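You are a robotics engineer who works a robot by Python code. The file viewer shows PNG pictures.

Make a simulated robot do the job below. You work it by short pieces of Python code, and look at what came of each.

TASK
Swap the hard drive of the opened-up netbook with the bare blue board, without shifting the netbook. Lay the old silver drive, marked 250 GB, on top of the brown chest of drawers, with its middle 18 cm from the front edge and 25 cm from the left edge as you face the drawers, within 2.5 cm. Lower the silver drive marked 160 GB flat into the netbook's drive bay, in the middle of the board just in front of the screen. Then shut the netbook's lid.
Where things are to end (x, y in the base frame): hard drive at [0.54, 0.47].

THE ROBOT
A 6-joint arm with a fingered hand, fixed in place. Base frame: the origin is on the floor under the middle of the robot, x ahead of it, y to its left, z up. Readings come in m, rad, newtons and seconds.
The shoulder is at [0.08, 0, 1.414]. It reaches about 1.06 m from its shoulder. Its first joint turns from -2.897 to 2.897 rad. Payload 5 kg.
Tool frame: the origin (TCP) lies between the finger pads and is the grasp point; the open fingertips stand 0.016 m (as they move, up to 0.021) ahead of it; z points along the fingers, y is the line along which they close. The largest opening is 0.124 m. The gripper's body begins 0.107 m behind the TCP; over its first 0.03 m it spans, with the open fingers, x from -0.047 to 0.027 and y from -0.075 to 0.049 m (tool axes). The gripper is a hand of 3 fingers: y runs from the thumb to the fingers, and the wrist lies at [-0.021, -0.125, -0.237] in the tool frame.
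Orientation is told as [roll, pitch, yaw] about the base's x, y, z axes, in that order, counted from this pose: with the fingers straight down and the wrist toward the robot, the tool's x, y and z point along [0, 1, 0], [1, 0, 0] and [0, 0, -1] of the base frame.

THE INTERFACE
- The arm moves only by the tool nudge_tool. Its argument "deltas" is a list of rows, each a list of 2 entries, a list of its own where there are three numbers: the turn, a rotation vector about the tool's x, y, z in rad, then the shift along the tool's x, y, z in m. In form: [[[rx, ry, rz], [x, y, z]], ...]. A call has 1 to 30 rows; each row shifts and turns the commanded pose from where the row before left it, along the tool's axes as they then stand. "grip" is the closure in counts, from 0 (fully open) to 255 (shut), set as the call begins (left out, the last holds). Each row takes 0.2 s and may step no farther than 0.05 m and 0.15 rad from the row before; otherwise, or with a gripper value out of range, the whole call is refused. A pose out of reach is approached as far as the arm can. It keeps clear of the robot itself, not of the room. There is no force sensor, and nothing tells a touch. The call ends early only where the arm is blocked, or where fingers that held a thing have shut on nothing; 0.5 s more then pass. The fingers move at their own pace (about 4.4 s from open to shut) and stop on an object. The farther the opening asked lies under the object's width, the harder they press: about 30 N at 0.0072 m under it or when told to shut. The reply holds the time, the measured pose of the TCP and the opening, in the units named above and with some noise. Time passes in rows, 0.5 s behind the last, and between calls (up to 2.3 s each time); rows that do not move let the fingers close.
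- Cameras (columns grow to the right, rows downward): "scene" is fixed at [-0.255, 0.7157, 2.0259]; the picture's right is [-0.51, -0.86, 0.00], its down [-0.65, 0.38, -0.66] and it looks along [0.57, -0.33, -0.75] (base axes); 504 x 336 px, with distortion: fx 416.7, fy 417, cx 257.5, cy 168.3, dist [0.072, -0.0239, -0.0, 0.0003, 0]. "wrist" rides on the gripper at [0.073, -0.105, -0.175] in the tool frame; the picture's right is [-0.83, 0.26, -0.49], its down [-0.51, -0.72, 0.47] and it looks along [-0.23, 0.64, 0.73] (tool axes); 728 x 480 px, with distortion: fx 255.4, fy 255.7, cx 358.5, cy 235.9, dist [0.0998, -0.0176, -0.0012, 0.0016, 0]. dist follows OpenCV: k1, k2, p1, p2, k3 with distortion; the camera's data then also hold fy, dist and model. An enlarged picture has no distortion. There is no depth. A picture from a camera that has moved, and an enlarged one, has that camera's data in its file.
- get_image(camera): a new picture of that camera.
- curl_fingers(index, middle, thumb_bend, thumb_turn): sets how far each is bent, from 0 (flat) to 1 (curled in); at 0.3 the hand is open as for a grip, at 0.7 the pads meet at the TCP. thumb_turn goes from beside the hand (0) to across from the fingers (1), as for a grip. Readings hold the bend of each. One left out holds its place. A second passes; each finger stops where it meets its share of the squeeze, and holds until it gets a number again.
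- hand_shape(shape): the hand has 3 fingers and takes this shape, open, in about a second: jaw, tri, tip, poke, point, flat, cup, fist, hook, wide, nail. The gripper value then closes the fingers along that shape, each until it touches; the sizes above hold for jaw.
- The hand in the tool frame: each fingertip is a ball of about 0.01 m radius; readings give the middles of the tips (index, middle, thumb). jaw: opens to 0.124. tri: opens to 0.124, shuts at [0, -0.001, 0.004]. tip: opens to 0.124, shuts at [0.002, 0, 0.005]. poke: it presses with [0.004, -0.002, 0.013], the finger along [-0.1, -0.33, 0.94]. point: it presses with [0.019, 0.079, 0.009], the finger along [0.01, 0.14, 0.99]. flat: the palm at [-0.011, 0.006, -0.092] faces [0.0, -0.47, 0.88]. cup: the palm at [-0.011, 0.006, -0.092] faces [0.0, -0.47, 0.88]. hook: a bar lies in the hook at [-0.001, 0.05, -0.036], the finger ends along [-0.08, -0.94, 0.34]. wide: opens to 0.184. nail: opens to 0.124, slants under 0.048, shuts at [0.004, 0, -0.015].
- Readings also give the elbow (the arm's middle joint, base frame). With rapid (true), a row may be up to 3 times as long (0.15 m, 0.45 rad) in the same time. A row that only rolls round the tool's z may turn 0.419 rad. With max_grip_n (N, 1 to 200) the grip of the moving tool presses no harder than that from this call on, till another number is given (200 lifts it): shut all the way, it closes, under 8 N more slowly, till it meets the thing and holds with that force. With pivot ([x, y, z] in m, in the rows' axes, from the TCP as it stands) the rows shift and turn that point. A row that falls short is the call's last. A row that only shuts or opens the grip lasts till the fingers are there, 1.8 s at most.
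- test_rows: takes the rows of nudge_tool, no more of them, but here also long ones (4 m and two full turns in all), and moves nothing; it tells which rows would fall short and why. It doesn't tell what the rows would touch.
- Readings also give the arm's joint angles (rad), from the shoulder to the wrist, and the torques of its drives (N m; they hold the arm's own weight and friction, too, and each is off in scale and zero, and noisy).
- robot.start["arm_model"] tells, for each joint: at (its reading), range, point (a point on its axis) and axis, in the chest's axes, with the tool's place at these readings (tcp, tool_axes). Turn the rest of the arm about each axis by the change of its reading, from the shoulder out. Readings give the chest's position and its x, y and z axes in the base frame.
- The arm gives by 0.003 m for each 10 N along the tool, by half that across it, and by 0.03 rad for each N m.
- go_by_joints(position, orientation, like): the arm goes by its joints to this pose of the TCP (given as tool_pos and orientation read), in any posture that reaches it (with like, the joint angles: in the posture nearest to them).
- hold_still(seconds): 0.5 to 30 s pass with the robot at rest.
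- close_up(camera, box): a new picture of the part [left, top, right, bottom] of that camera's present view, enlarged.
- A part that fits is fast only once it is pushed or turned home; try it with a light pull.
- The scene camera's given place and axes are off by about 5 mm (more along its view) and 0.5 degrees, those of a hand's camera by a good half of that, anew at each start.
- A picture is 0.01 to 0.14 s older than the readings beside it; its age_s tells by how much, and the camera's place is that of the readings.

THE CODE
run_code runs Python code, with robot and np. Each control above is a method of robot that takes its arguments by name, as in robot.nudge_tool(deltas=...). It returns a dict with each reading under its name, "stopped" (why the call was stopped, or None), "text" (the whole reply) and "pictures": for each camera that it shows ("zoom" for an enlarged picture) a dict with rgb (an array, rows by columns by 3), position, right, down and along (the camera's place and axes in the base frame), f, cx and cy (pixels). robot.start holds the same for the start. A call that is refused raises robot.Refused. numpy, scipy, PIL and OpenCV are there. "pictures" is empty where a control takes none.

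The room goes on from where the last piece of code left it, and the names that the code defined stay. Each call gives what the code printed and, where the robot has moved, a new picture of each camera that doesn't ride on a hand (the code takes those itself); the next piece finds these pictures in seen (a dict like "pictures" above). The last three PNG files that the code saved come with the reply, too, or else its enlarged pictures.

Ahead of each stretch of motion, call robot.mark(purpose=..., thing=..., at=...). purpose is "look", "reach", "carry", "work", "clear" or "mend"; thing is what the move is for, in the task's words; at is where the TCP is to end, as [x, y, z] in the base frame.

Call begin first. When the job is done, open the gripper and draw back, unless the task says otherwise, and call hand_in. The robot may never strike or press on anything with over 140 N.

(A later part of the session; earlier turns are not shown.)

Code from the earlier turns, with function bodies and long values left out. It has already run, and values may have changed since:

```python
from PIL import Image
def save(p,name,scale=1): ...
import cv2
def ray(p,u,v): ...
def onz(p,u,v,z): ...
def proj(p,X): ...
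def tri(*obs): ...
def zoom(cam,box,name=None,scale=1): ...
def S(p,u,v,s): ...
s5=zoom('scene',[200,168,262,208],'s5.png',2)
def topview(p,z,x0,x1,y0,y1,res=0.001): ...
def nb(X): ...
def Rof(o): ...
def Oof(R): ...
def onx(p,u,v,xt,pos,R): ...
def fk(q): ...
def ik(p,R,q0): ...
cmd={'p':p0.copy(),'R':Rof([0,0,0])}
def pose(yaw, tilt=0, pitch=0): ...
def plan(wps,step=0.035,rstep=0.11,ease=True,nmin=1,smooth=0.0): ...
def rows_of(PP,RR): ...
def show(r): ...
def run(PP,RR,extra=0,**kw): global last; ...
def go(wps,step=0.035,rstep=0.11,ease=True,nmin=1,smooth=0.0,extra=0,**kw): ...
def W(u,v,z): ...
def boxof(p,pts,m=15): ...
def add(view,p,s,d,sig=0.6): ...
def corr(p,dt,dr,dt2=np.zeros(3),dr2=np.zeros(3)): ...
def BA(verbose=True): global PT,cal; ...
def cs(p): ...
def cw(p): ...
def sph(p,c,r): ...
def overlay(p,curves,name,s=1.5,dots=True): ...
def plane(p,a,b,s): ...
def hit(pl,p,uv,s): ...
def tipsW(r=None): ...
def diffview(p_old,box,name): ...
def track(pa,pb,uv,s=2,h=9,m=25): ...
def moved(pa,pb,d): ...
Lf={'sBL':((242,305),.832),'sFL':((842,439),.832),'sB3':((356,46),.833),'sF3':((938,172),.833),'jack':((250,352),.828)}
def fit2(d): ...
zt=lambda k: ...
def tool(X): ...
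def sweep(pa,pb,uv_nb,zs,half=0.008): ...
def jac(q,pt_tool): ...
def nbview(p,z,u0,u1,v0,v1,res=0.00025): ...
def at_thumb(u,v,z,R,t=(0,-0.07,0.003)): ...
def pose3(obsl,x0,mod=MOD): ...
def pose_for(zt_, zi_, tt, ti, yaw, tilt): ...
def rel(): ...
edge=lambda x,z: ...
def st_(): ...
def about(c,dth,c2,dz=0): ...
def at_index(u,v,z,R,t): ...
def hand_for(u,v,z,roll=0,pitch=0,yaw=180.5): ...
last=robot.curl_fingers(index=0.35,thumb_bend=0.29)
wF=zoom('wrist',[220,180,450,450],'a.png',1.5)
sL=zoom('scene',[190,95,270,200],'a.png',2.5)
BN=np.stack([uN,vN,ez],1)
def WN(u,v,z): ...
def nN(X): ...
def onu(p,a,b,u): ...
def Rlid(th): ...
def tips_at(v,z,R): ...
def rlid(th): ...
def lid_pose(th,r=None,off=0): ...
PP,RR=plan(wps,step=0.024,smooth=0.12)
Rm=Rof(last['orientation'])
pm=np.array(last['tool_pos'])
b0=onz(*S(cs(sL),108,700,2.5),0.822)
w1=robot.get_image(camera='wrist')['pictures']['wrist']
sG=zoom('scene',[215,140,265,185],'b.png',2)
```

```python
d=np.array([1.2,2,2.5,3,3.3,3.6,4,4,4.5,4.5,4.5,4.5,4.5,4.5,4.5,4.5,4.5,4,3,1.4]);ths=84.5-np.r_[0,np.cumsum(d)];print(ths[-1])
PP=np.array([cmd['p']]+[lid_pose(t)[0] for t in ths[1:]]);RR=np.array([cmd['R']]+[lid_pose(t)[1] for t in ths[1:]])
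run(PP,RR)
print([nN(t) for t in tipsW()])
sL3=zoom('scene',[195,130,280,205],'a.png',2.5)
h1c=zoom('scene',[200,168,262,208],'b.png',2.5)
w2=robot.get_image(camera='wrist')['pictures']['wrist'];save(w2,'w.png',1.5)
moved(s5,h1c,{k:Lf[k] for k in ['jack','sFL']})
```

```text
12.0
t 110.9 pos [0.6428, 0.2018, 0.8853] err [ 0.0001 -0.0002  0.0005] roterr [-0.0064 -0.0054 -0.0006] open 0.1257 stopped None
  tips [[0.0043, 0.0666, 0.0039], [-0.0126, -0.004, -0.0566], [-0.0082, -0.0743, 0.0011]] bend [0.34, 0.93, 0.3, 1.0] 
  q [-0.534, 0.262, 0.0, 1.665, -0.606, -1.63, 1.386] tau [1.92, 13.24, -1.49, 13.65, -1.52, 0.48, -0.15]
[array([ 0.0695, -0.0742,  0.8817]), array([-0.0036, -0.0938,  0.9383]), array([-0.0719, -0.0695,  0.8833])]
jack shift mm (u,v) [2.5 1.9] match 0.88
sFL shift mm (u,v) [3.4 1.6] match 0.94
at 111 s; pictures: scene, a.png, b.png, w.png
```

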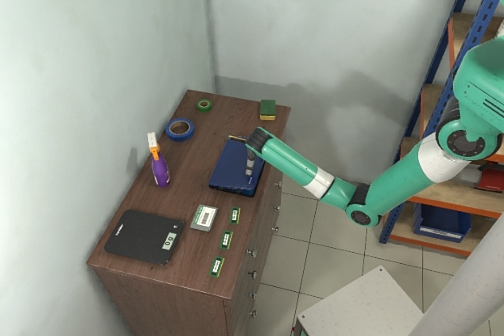

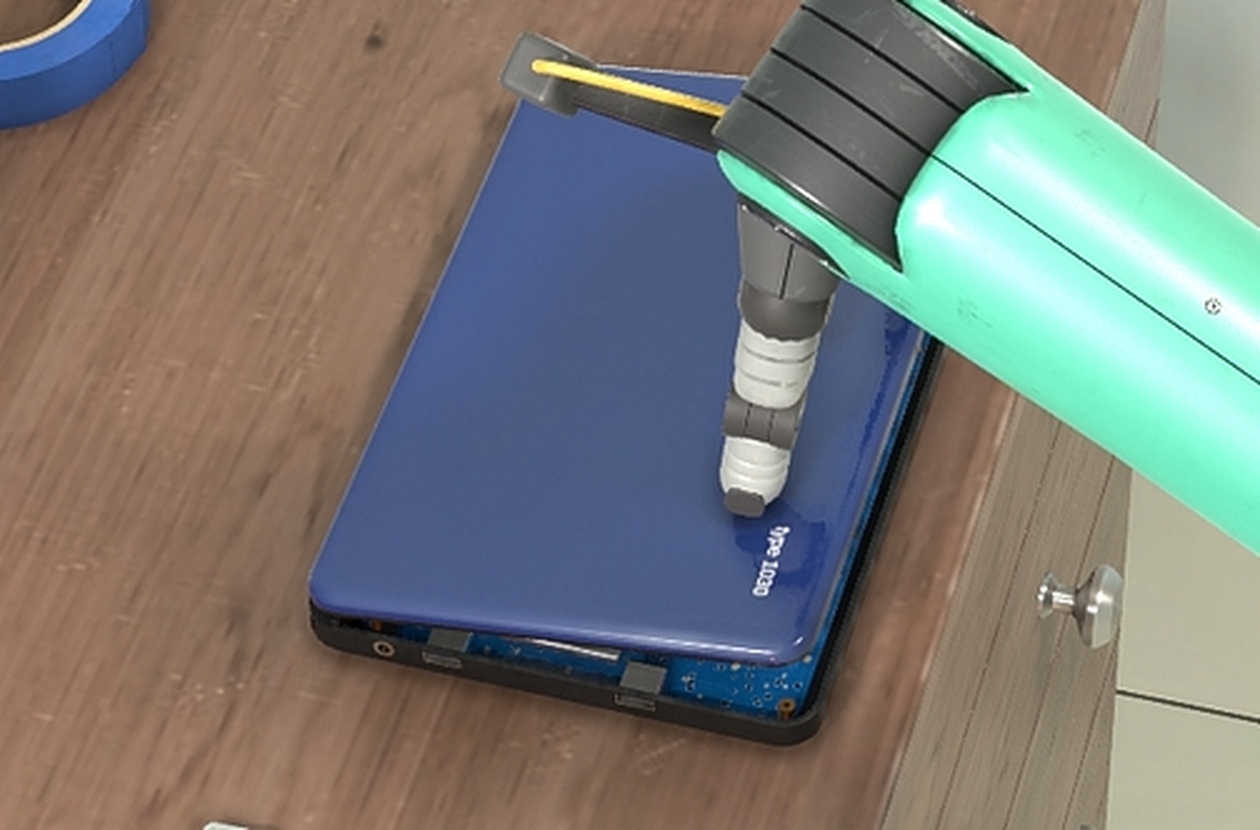

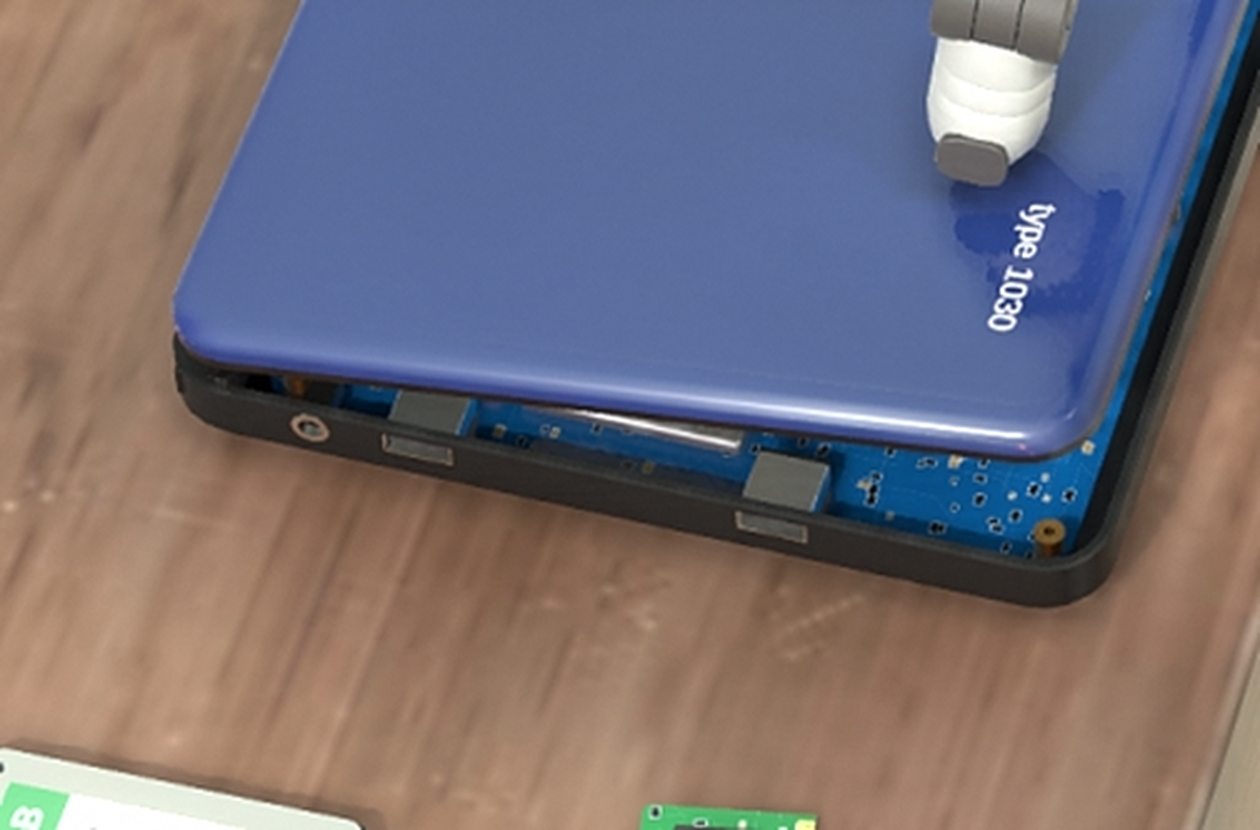

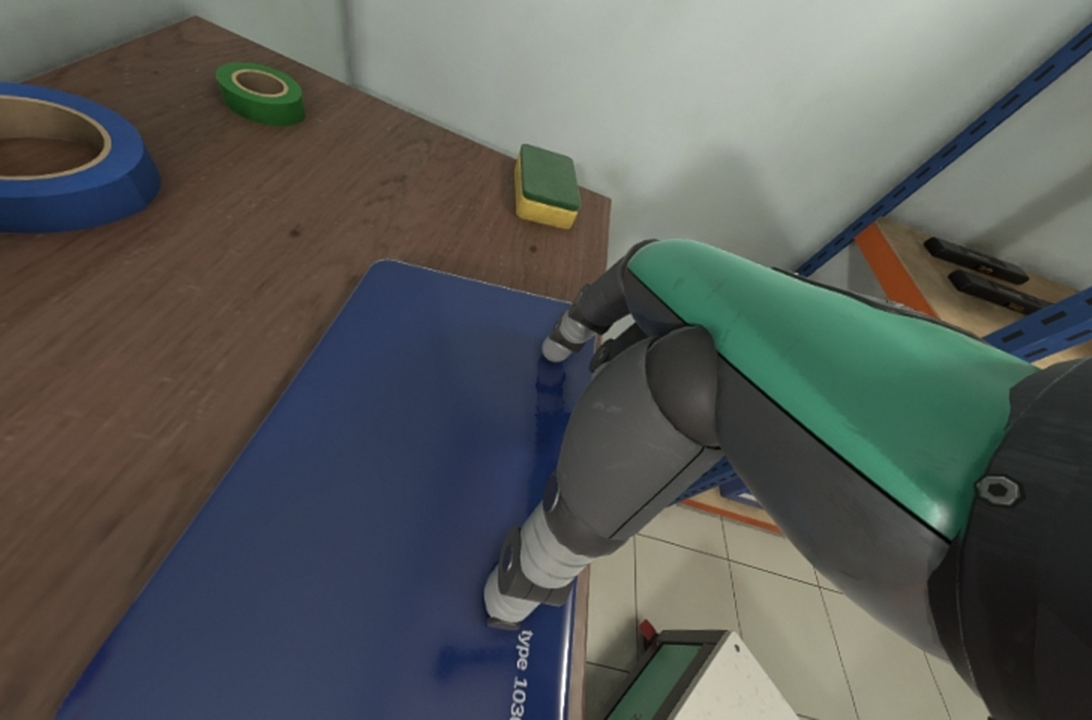

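```python
E=np.array([onu(*S(cs(h1c),*uv,2.5),-0.130) for uv in [(400,385),(600,407),(800,434),(1000,459)]]);print(E)
k=np.polyfit(E[:,1],E[:,2],1);print('angle',np.degrees(np.arctan(-k[0])),'z at hinge',np.polyval(k,0.0655))
E=np.array([onu(*S(cs(h1c),*uv,2.5),-0.130) for uv in [(500,453),(700,495),(850,525),(1020,558)]]);print(E)
for uv in [(1033,225),(1003,328)]:
    pass
X,e=tri(S(cw(w2),528,633,1.5),S(cs(h1c),1042,207,2.5));print('letter t',nN(X),e)
z1=zoom('scene',[205,180,235,200],'a.png',2.5)
```

```text
[[-0.13    0.0239  0.8464]
 [-0.13   -0.0136  0.8527]
 [-0.13   -0.0505  0.8574]
 [-0.13   -0.0869  0.8626]]
angle 8.210589526262707 z at hinge 0.840739696574608
[[-0.13    0.0061  0.8328]
 [-0.13   -0.0312  0.8333]
 [-0.13   -0.0589  0.8341]
 [-0.13   -0.0902  0.8353]]
letter t [-0.0809 -0.0812  0.8724] [0.000448501582989274, 0.00044850158298914445]
at 111 s; pictures: a.png
```

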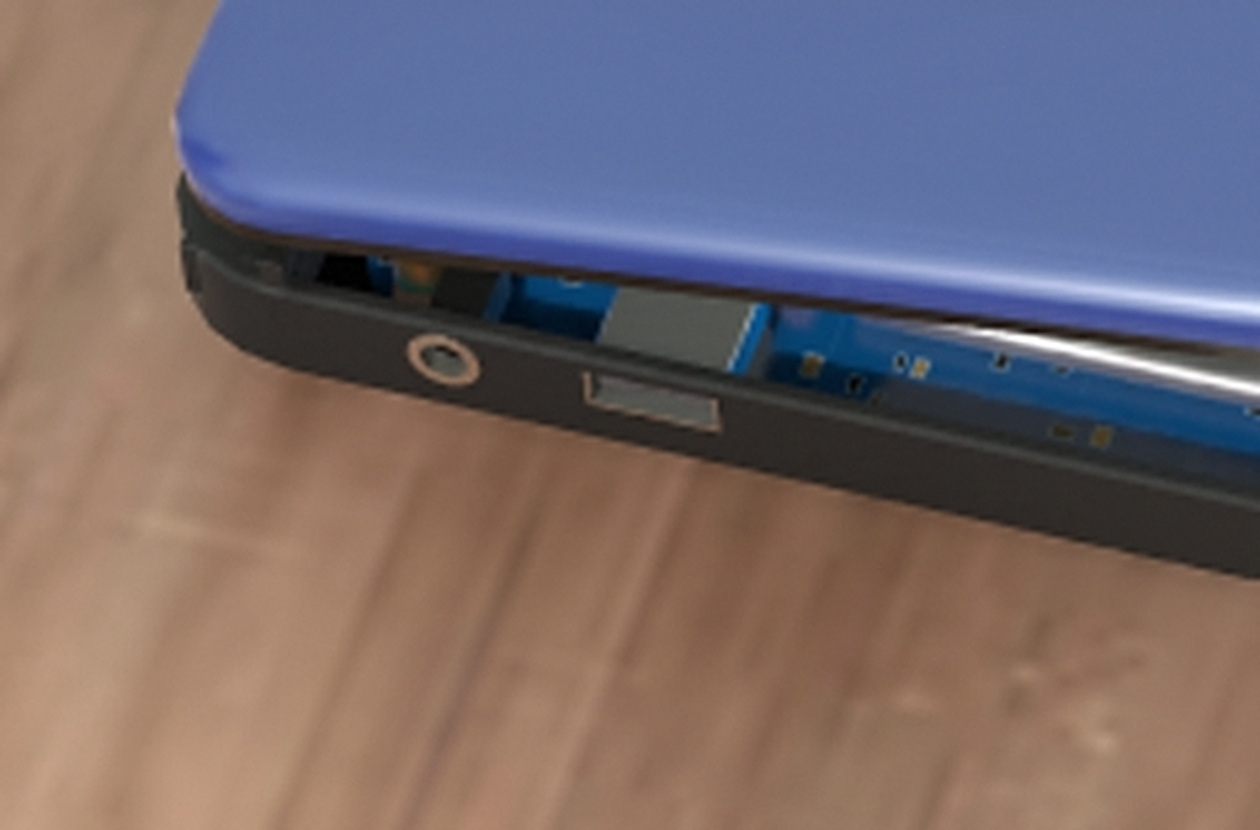

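```python
pE=cmd['p']+BN@[0,-0.0025,-0.0225]
robot.mark(purpose='work',thing="netbook's lid",at=[float(x) for x in pE])
go([(pE,None)],step=0.005)
print([nN(t) for t in tipsW()])
sL4=zoom('scene',[195,130,280,205],'a.png',2.5)
h1d=zoom('scene',[200,168,262,208],'b.png',2.5)
w3=robot.get_image(camera='wrist')['pictures']['wrist'];save(w3,'w.png',1.5)
moved(s5,h1d,{k:Lf[k] for k in ['jack']})
```

```text
t 112.6 pos [0.6418, 0.1991, 0.8615] err [ 0.0009 -0.0011 -0.0008] roterr [-0.0045 -0.0054 -0.0002] open 0.1262 stopped None
  tips [[0.0093, 0.0668, 0.004], [-0.0126, -0.004, -0.0566], [-0.0082, -0.0743, 0.0011]] bend [0.34, 0.93, 0.3, 1.0] 
  q [-0.532, 0.246, 0.0, 1.627, -0.604, -1.585, 1.417] tau [1.46, 12.65, -1.84, 13.17, -1.49, 0.48, -0.09]
[array([ 0.0715, -0.0719,  0.8587]), array([-0.0023, -0.0965,  0.9145]), array([-0.0707, -0.0721,  0.8596])]
jack shift mm (u,v) [2.5 1.9] match 0.87
at 113 s; pictures: scene, a.png, b.png, w.png
```

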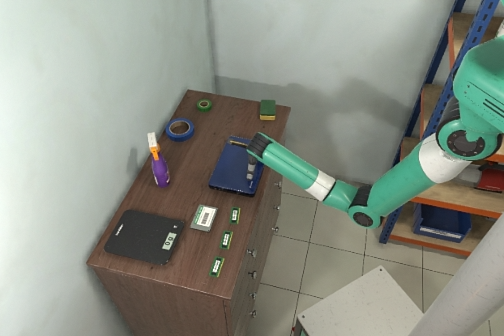

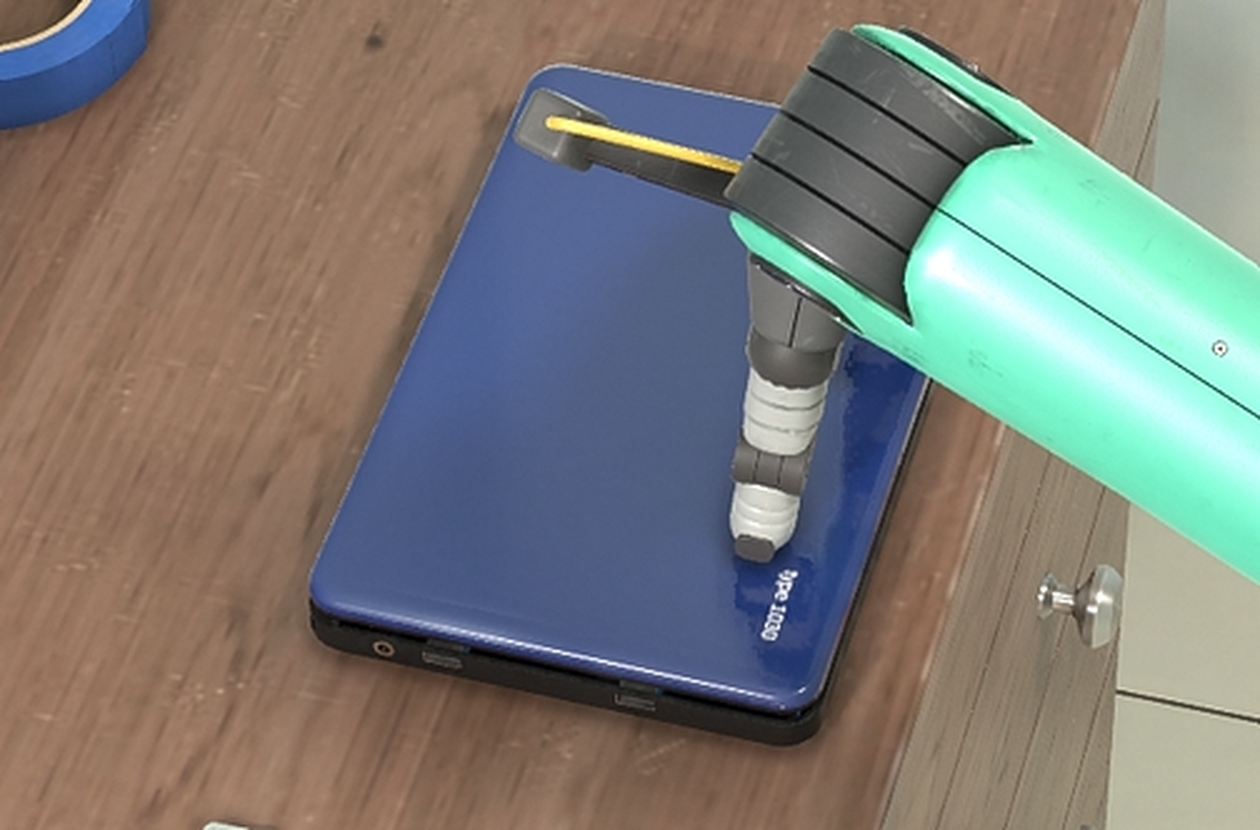

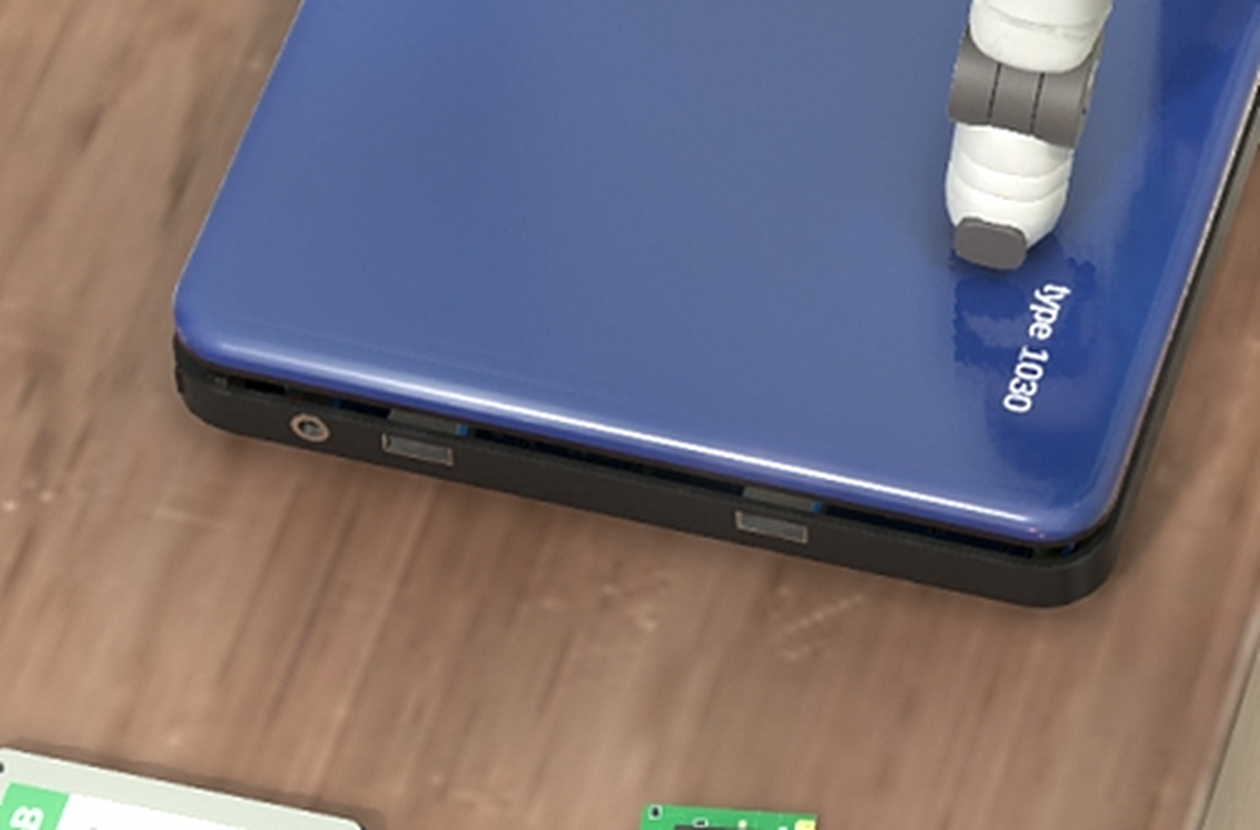

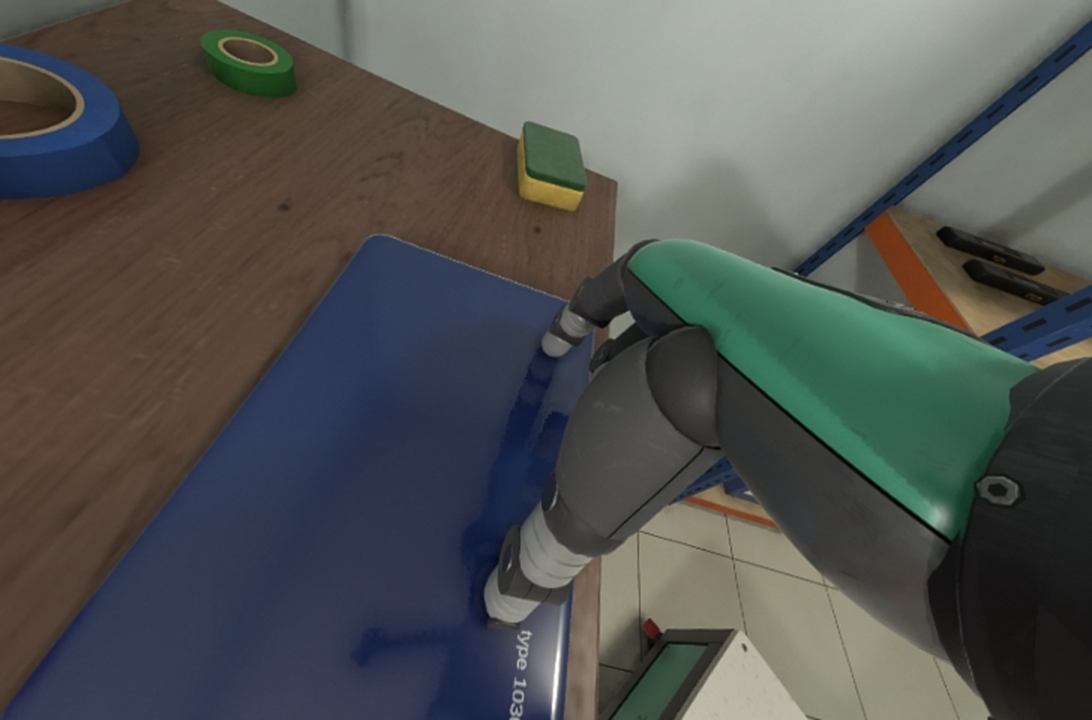

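```python
E=np.array([onu(*S(cs(h1d),*uv,2.5),-0.130) for uv in [(400,408),(600,452),(800,496),(1000,539)]]);print(E)
zA=zoom('scene',[232,184,258,202],'a.png',2)
pE=cmd['p']+BN@[0,-0.0003,-0.0035]
robot.mark(purpose='work',thing="netbook's lid",at=[float(x) for x in pE])
go([(pE,None)],step=0.002,ease=False)
print([nN(t) for t in tipsW()])
zB=zoom('scene',[232,184,258,202],'b.png',2)
h1e=zoom('scene',[200,168,262,208],'c.png',2.5)
moved(s5,h1e,{k:Lf[k] for k in ['jack']})
```

```text
[[-0.13    0.0244  0.8397]
 [-0.13   -0.0129  0.8395]
 [-0.13   -0.0499  0.8394]
 [-0.13   -0.0866  0.8396]]
t 113.5 pos [0.6414, 0.1992, 0.8617] err [ 0.0007 -0.0008  0.0029] roterr [-0.0186  0.0016 -0.0011] open 0.1227 stopped None
  tips [[0.0096, 0.0648, 0.0043], [-0.0126, -0.004, -0.0566], [-0.0061, -0.0734, 0.0005]] bend [0.35, 0.93, 0.34, 0.99] 
  q [-0.539, 0.243, 0.0, 1.625, -0.62, -1.58, 1.426] tau [0.48, 10.3, -1.4, 9.92, -0.05, 0.32, -0.03]
[array([ 0.0692, -0.0716,  0.8596]), array([-0.0035, -0.0969,  0.9145]), array([-0.0699, -0.0704,  0.8597])]
jack shift mm (u,v) [2.5 1.9] match 0.86
at 113 s; pictures: scene, a.png, b.png, c.png
```

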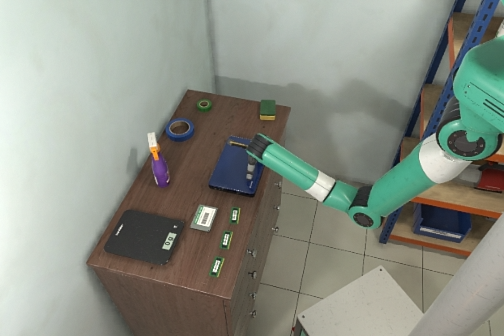

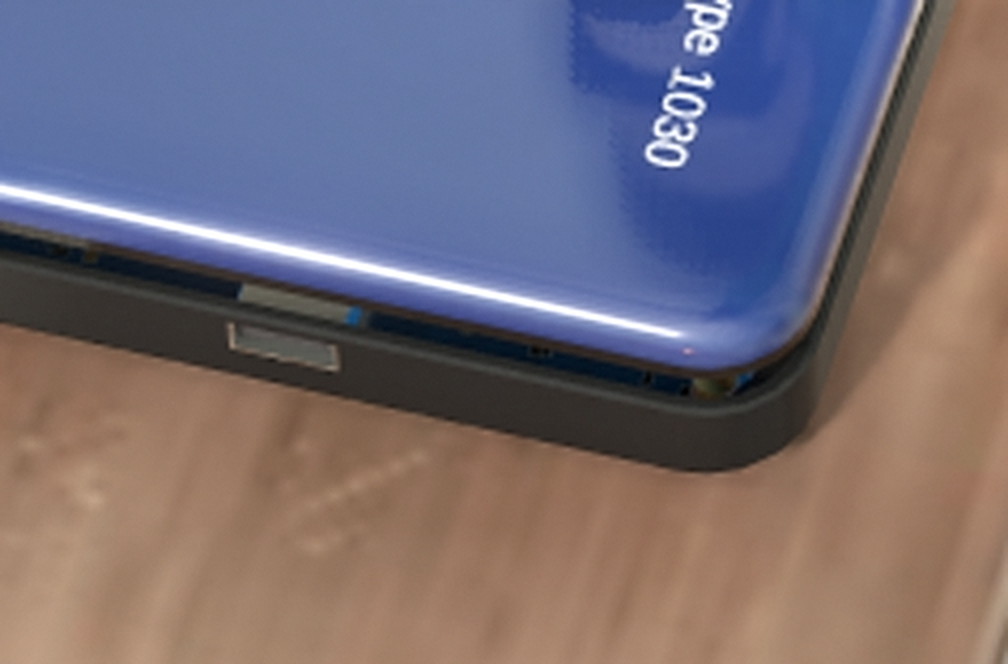

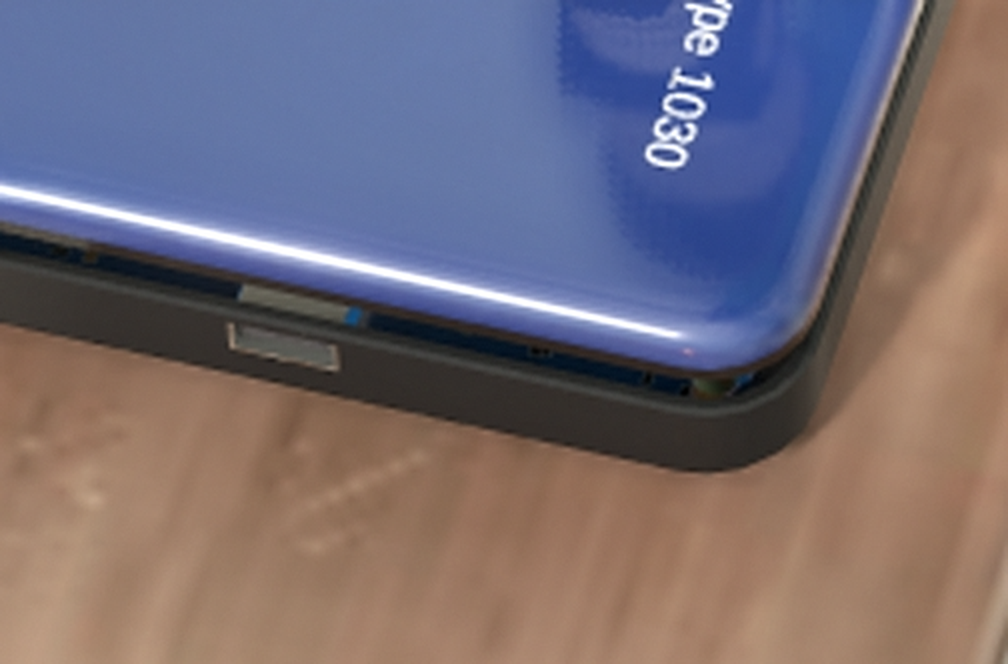

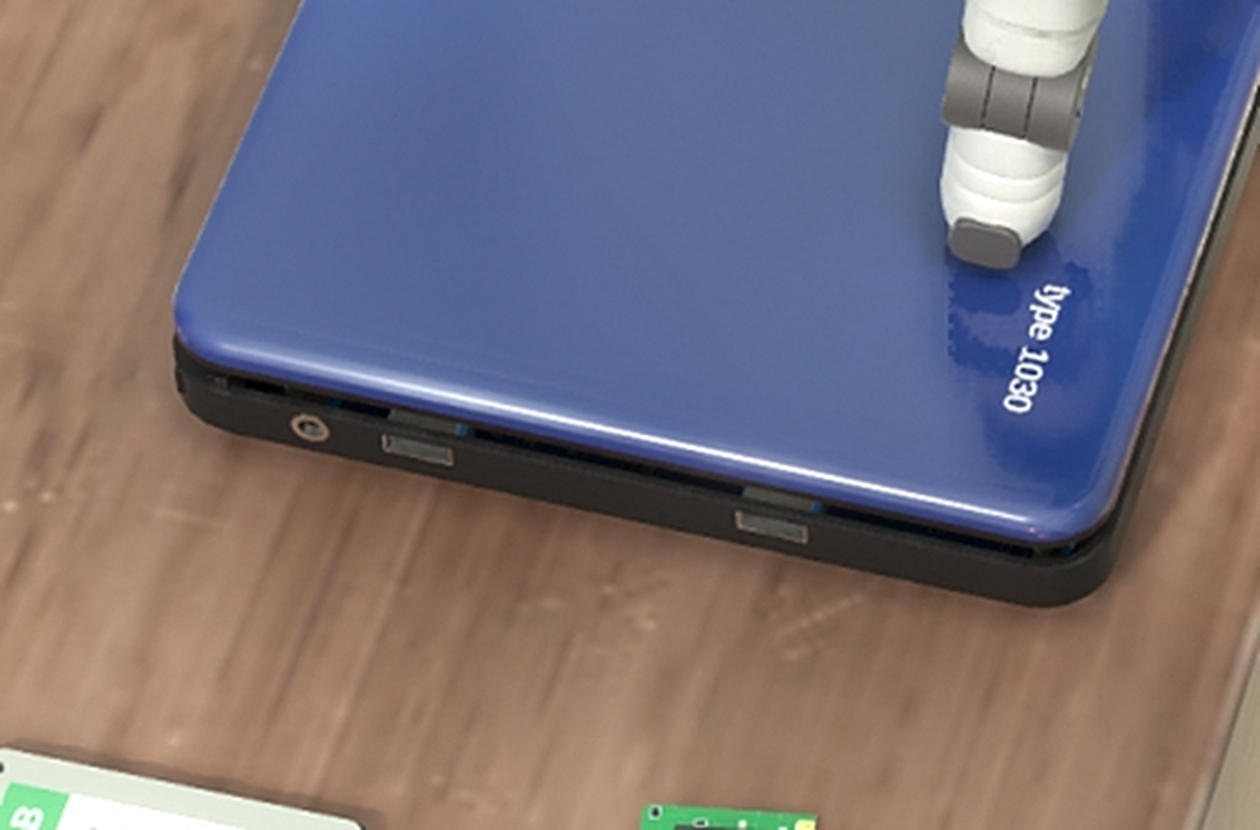

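```python
p1=cmd['p']+[0,0,0.04];p2=cmd['p']+BN@[0,-0.05,0.15]
PP,RR=plan([(p1,None),(p2,None)],step=0.03,smooth=0.1)
robot.mark(purpose='clear',thing="netbook's lid",at=[float(x) for x in p2])
run(PP,RR,grip=0)
zC=zoom('scene',[232,184,258,202],'a.png',2)
h1f=zoom('scene',[200,168,262,208])
moved(s5,h1f,{k:Lf[k] for k in ['jack']})
sAll=zoom('scene',[80,85,300,305],'b.png',2.5)
a0=robot.start['pictures']['scene']['rgb'];a1=robot.get_image(camera='scene')['pictures']['scene']['rgb']
Image.fromarray(cv2.resize(np.hstack([a0[80:310,80:300],a1[80:310,80:300]]),None,fx=3,fy=3,interpolation=cv2.INTER_CUBIC)).save('c.png')
```

```text
t 115.4 pos [0.6035, 0.1658, 1.0084] err [-0.0016  0.0009 -0.0004] roterr [-0.0031 -0.0035 -0.002 ] open 0.1224 stopped None
  tips [[0.001, 0.0705, 0.0036], [-0.0126, -0.004, -0.0566], [-0.0011, -0.073, 0.002]] bend [0.3, 0.93, 0.29, 0.97] 
  q [-0.506, 0.276, 0.0, 2.018, -0.639, -1.915, 1.15] tau [0.97, 12.08, -1.63, 11.11, -1.49, 0.67, -0.14]
jack shift mm (u,v) [2.5 1.9] match 0.87
at 115 s; pictures: scene, a.png, b.png, c.png
```

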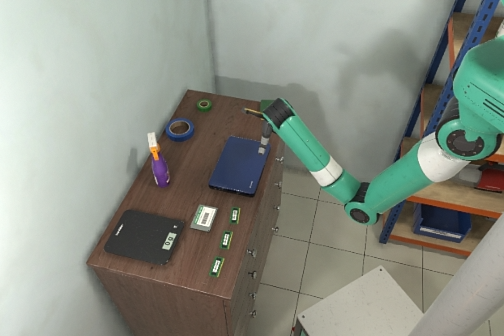

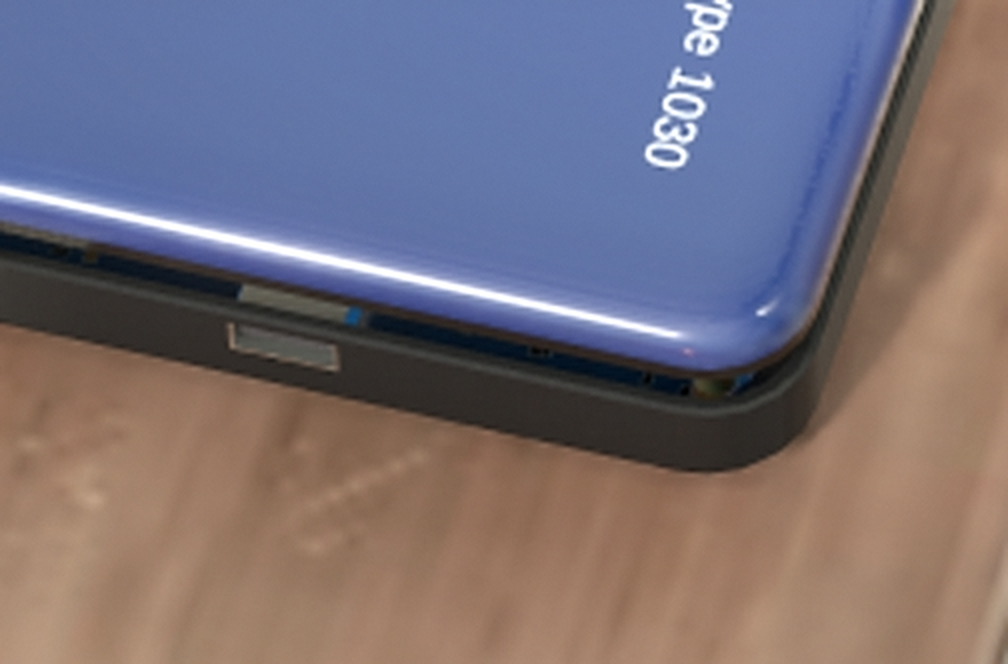

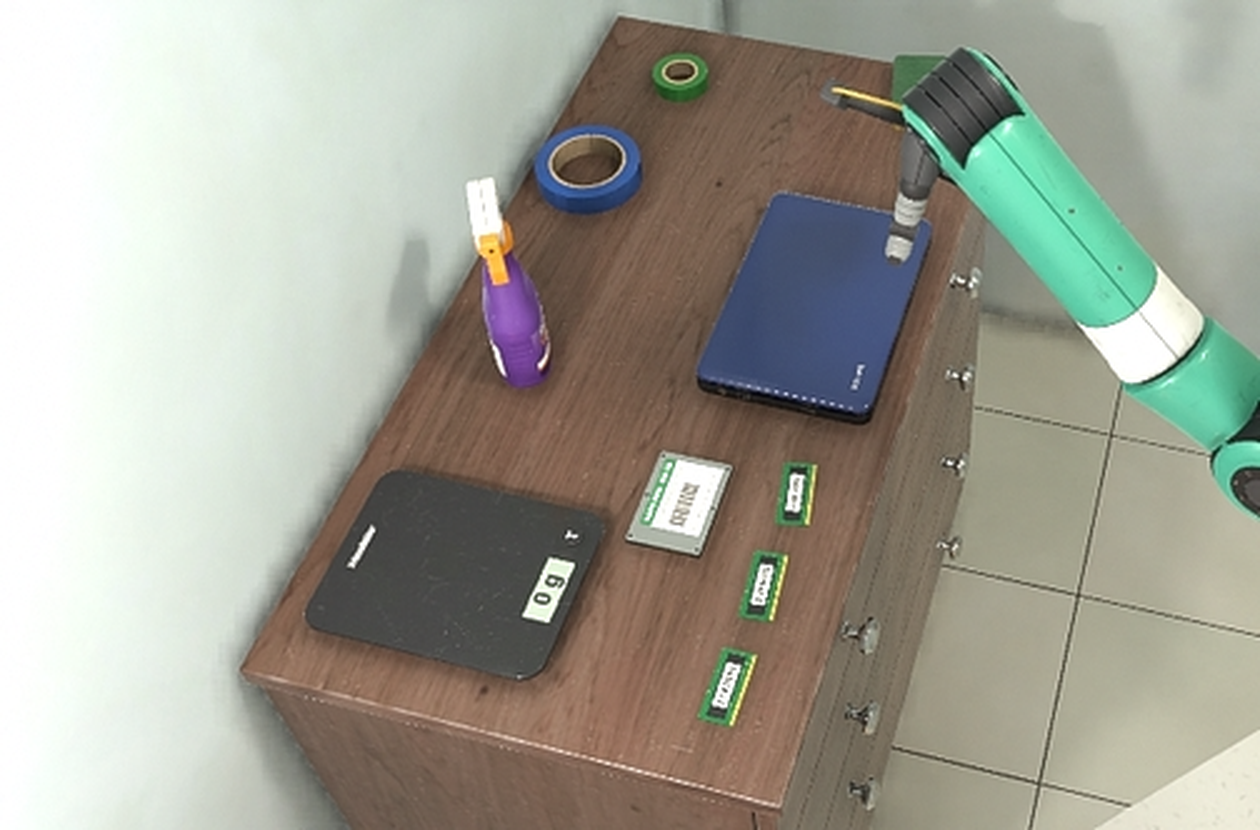

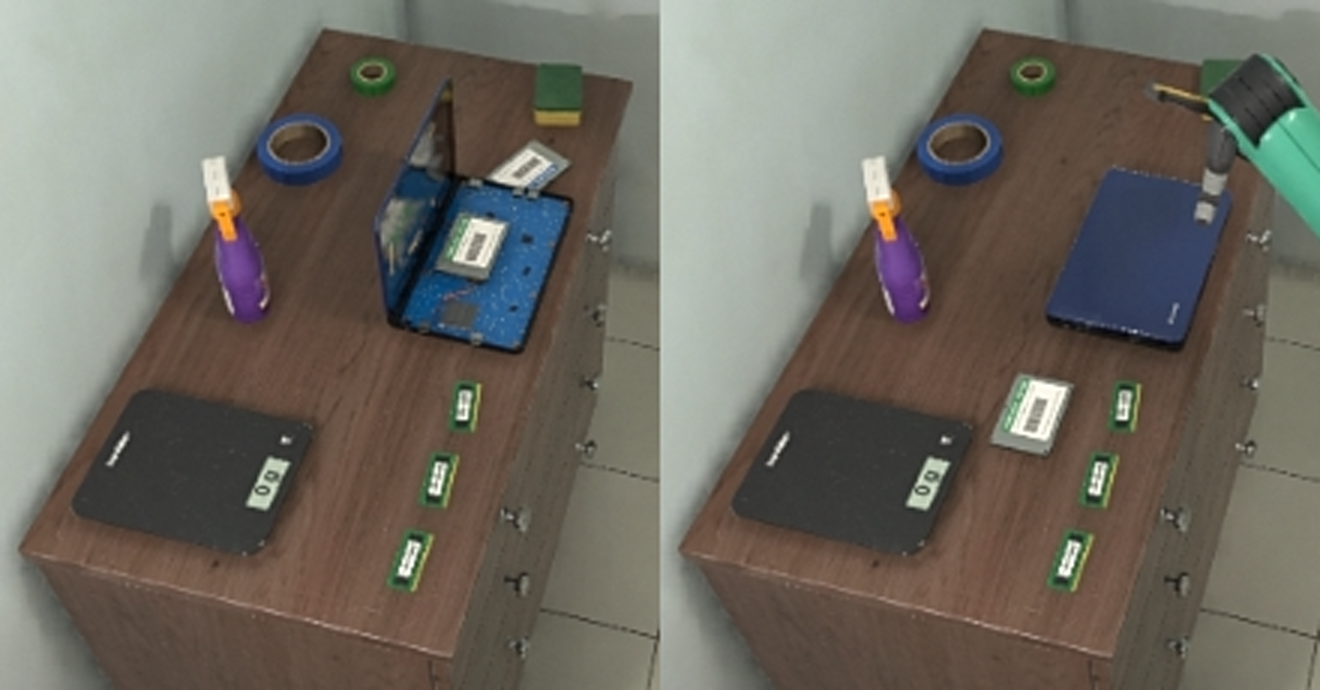

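```python
g=lambda uv,z:onz(*S(cs(sAll),*uv,2.5),z)
FLc,BLc,Fr=g((781,809),.822),g((241,671),.822),g((940,290),.822)
c=np.mean([g(uv,.8286) for uv in [(663,450),(733,459),(700,553),(625,540)]],0)
dist=lambda P,A,B_:abs(np.cross((B_-A),(P-A))[2])/np.linalg.norm((B_-A)[:2])
print('centre',c,'from front',dist(c,FLc,Fr),'from left',dist(c,FLc,BLc),'off target',np.linalg.norm(c[:2]-[.54,.47]))
zoom('scene',[185,200,225,236],'a.png',2);
```

```text
centre [0.5381 0.4643 0.8286] from front 0.17088870862451755 from left 0.2540705590323279 off target 0.006046973595576414
at 115 s; pictures: a.png
```

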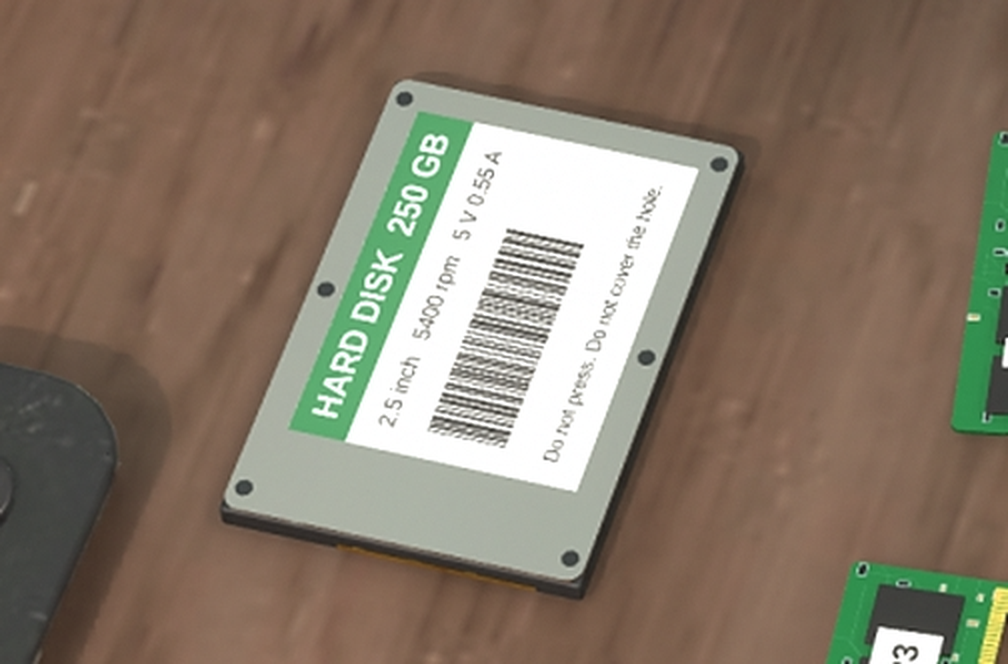

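Request:
hand_in()

```text
Handed in.
```

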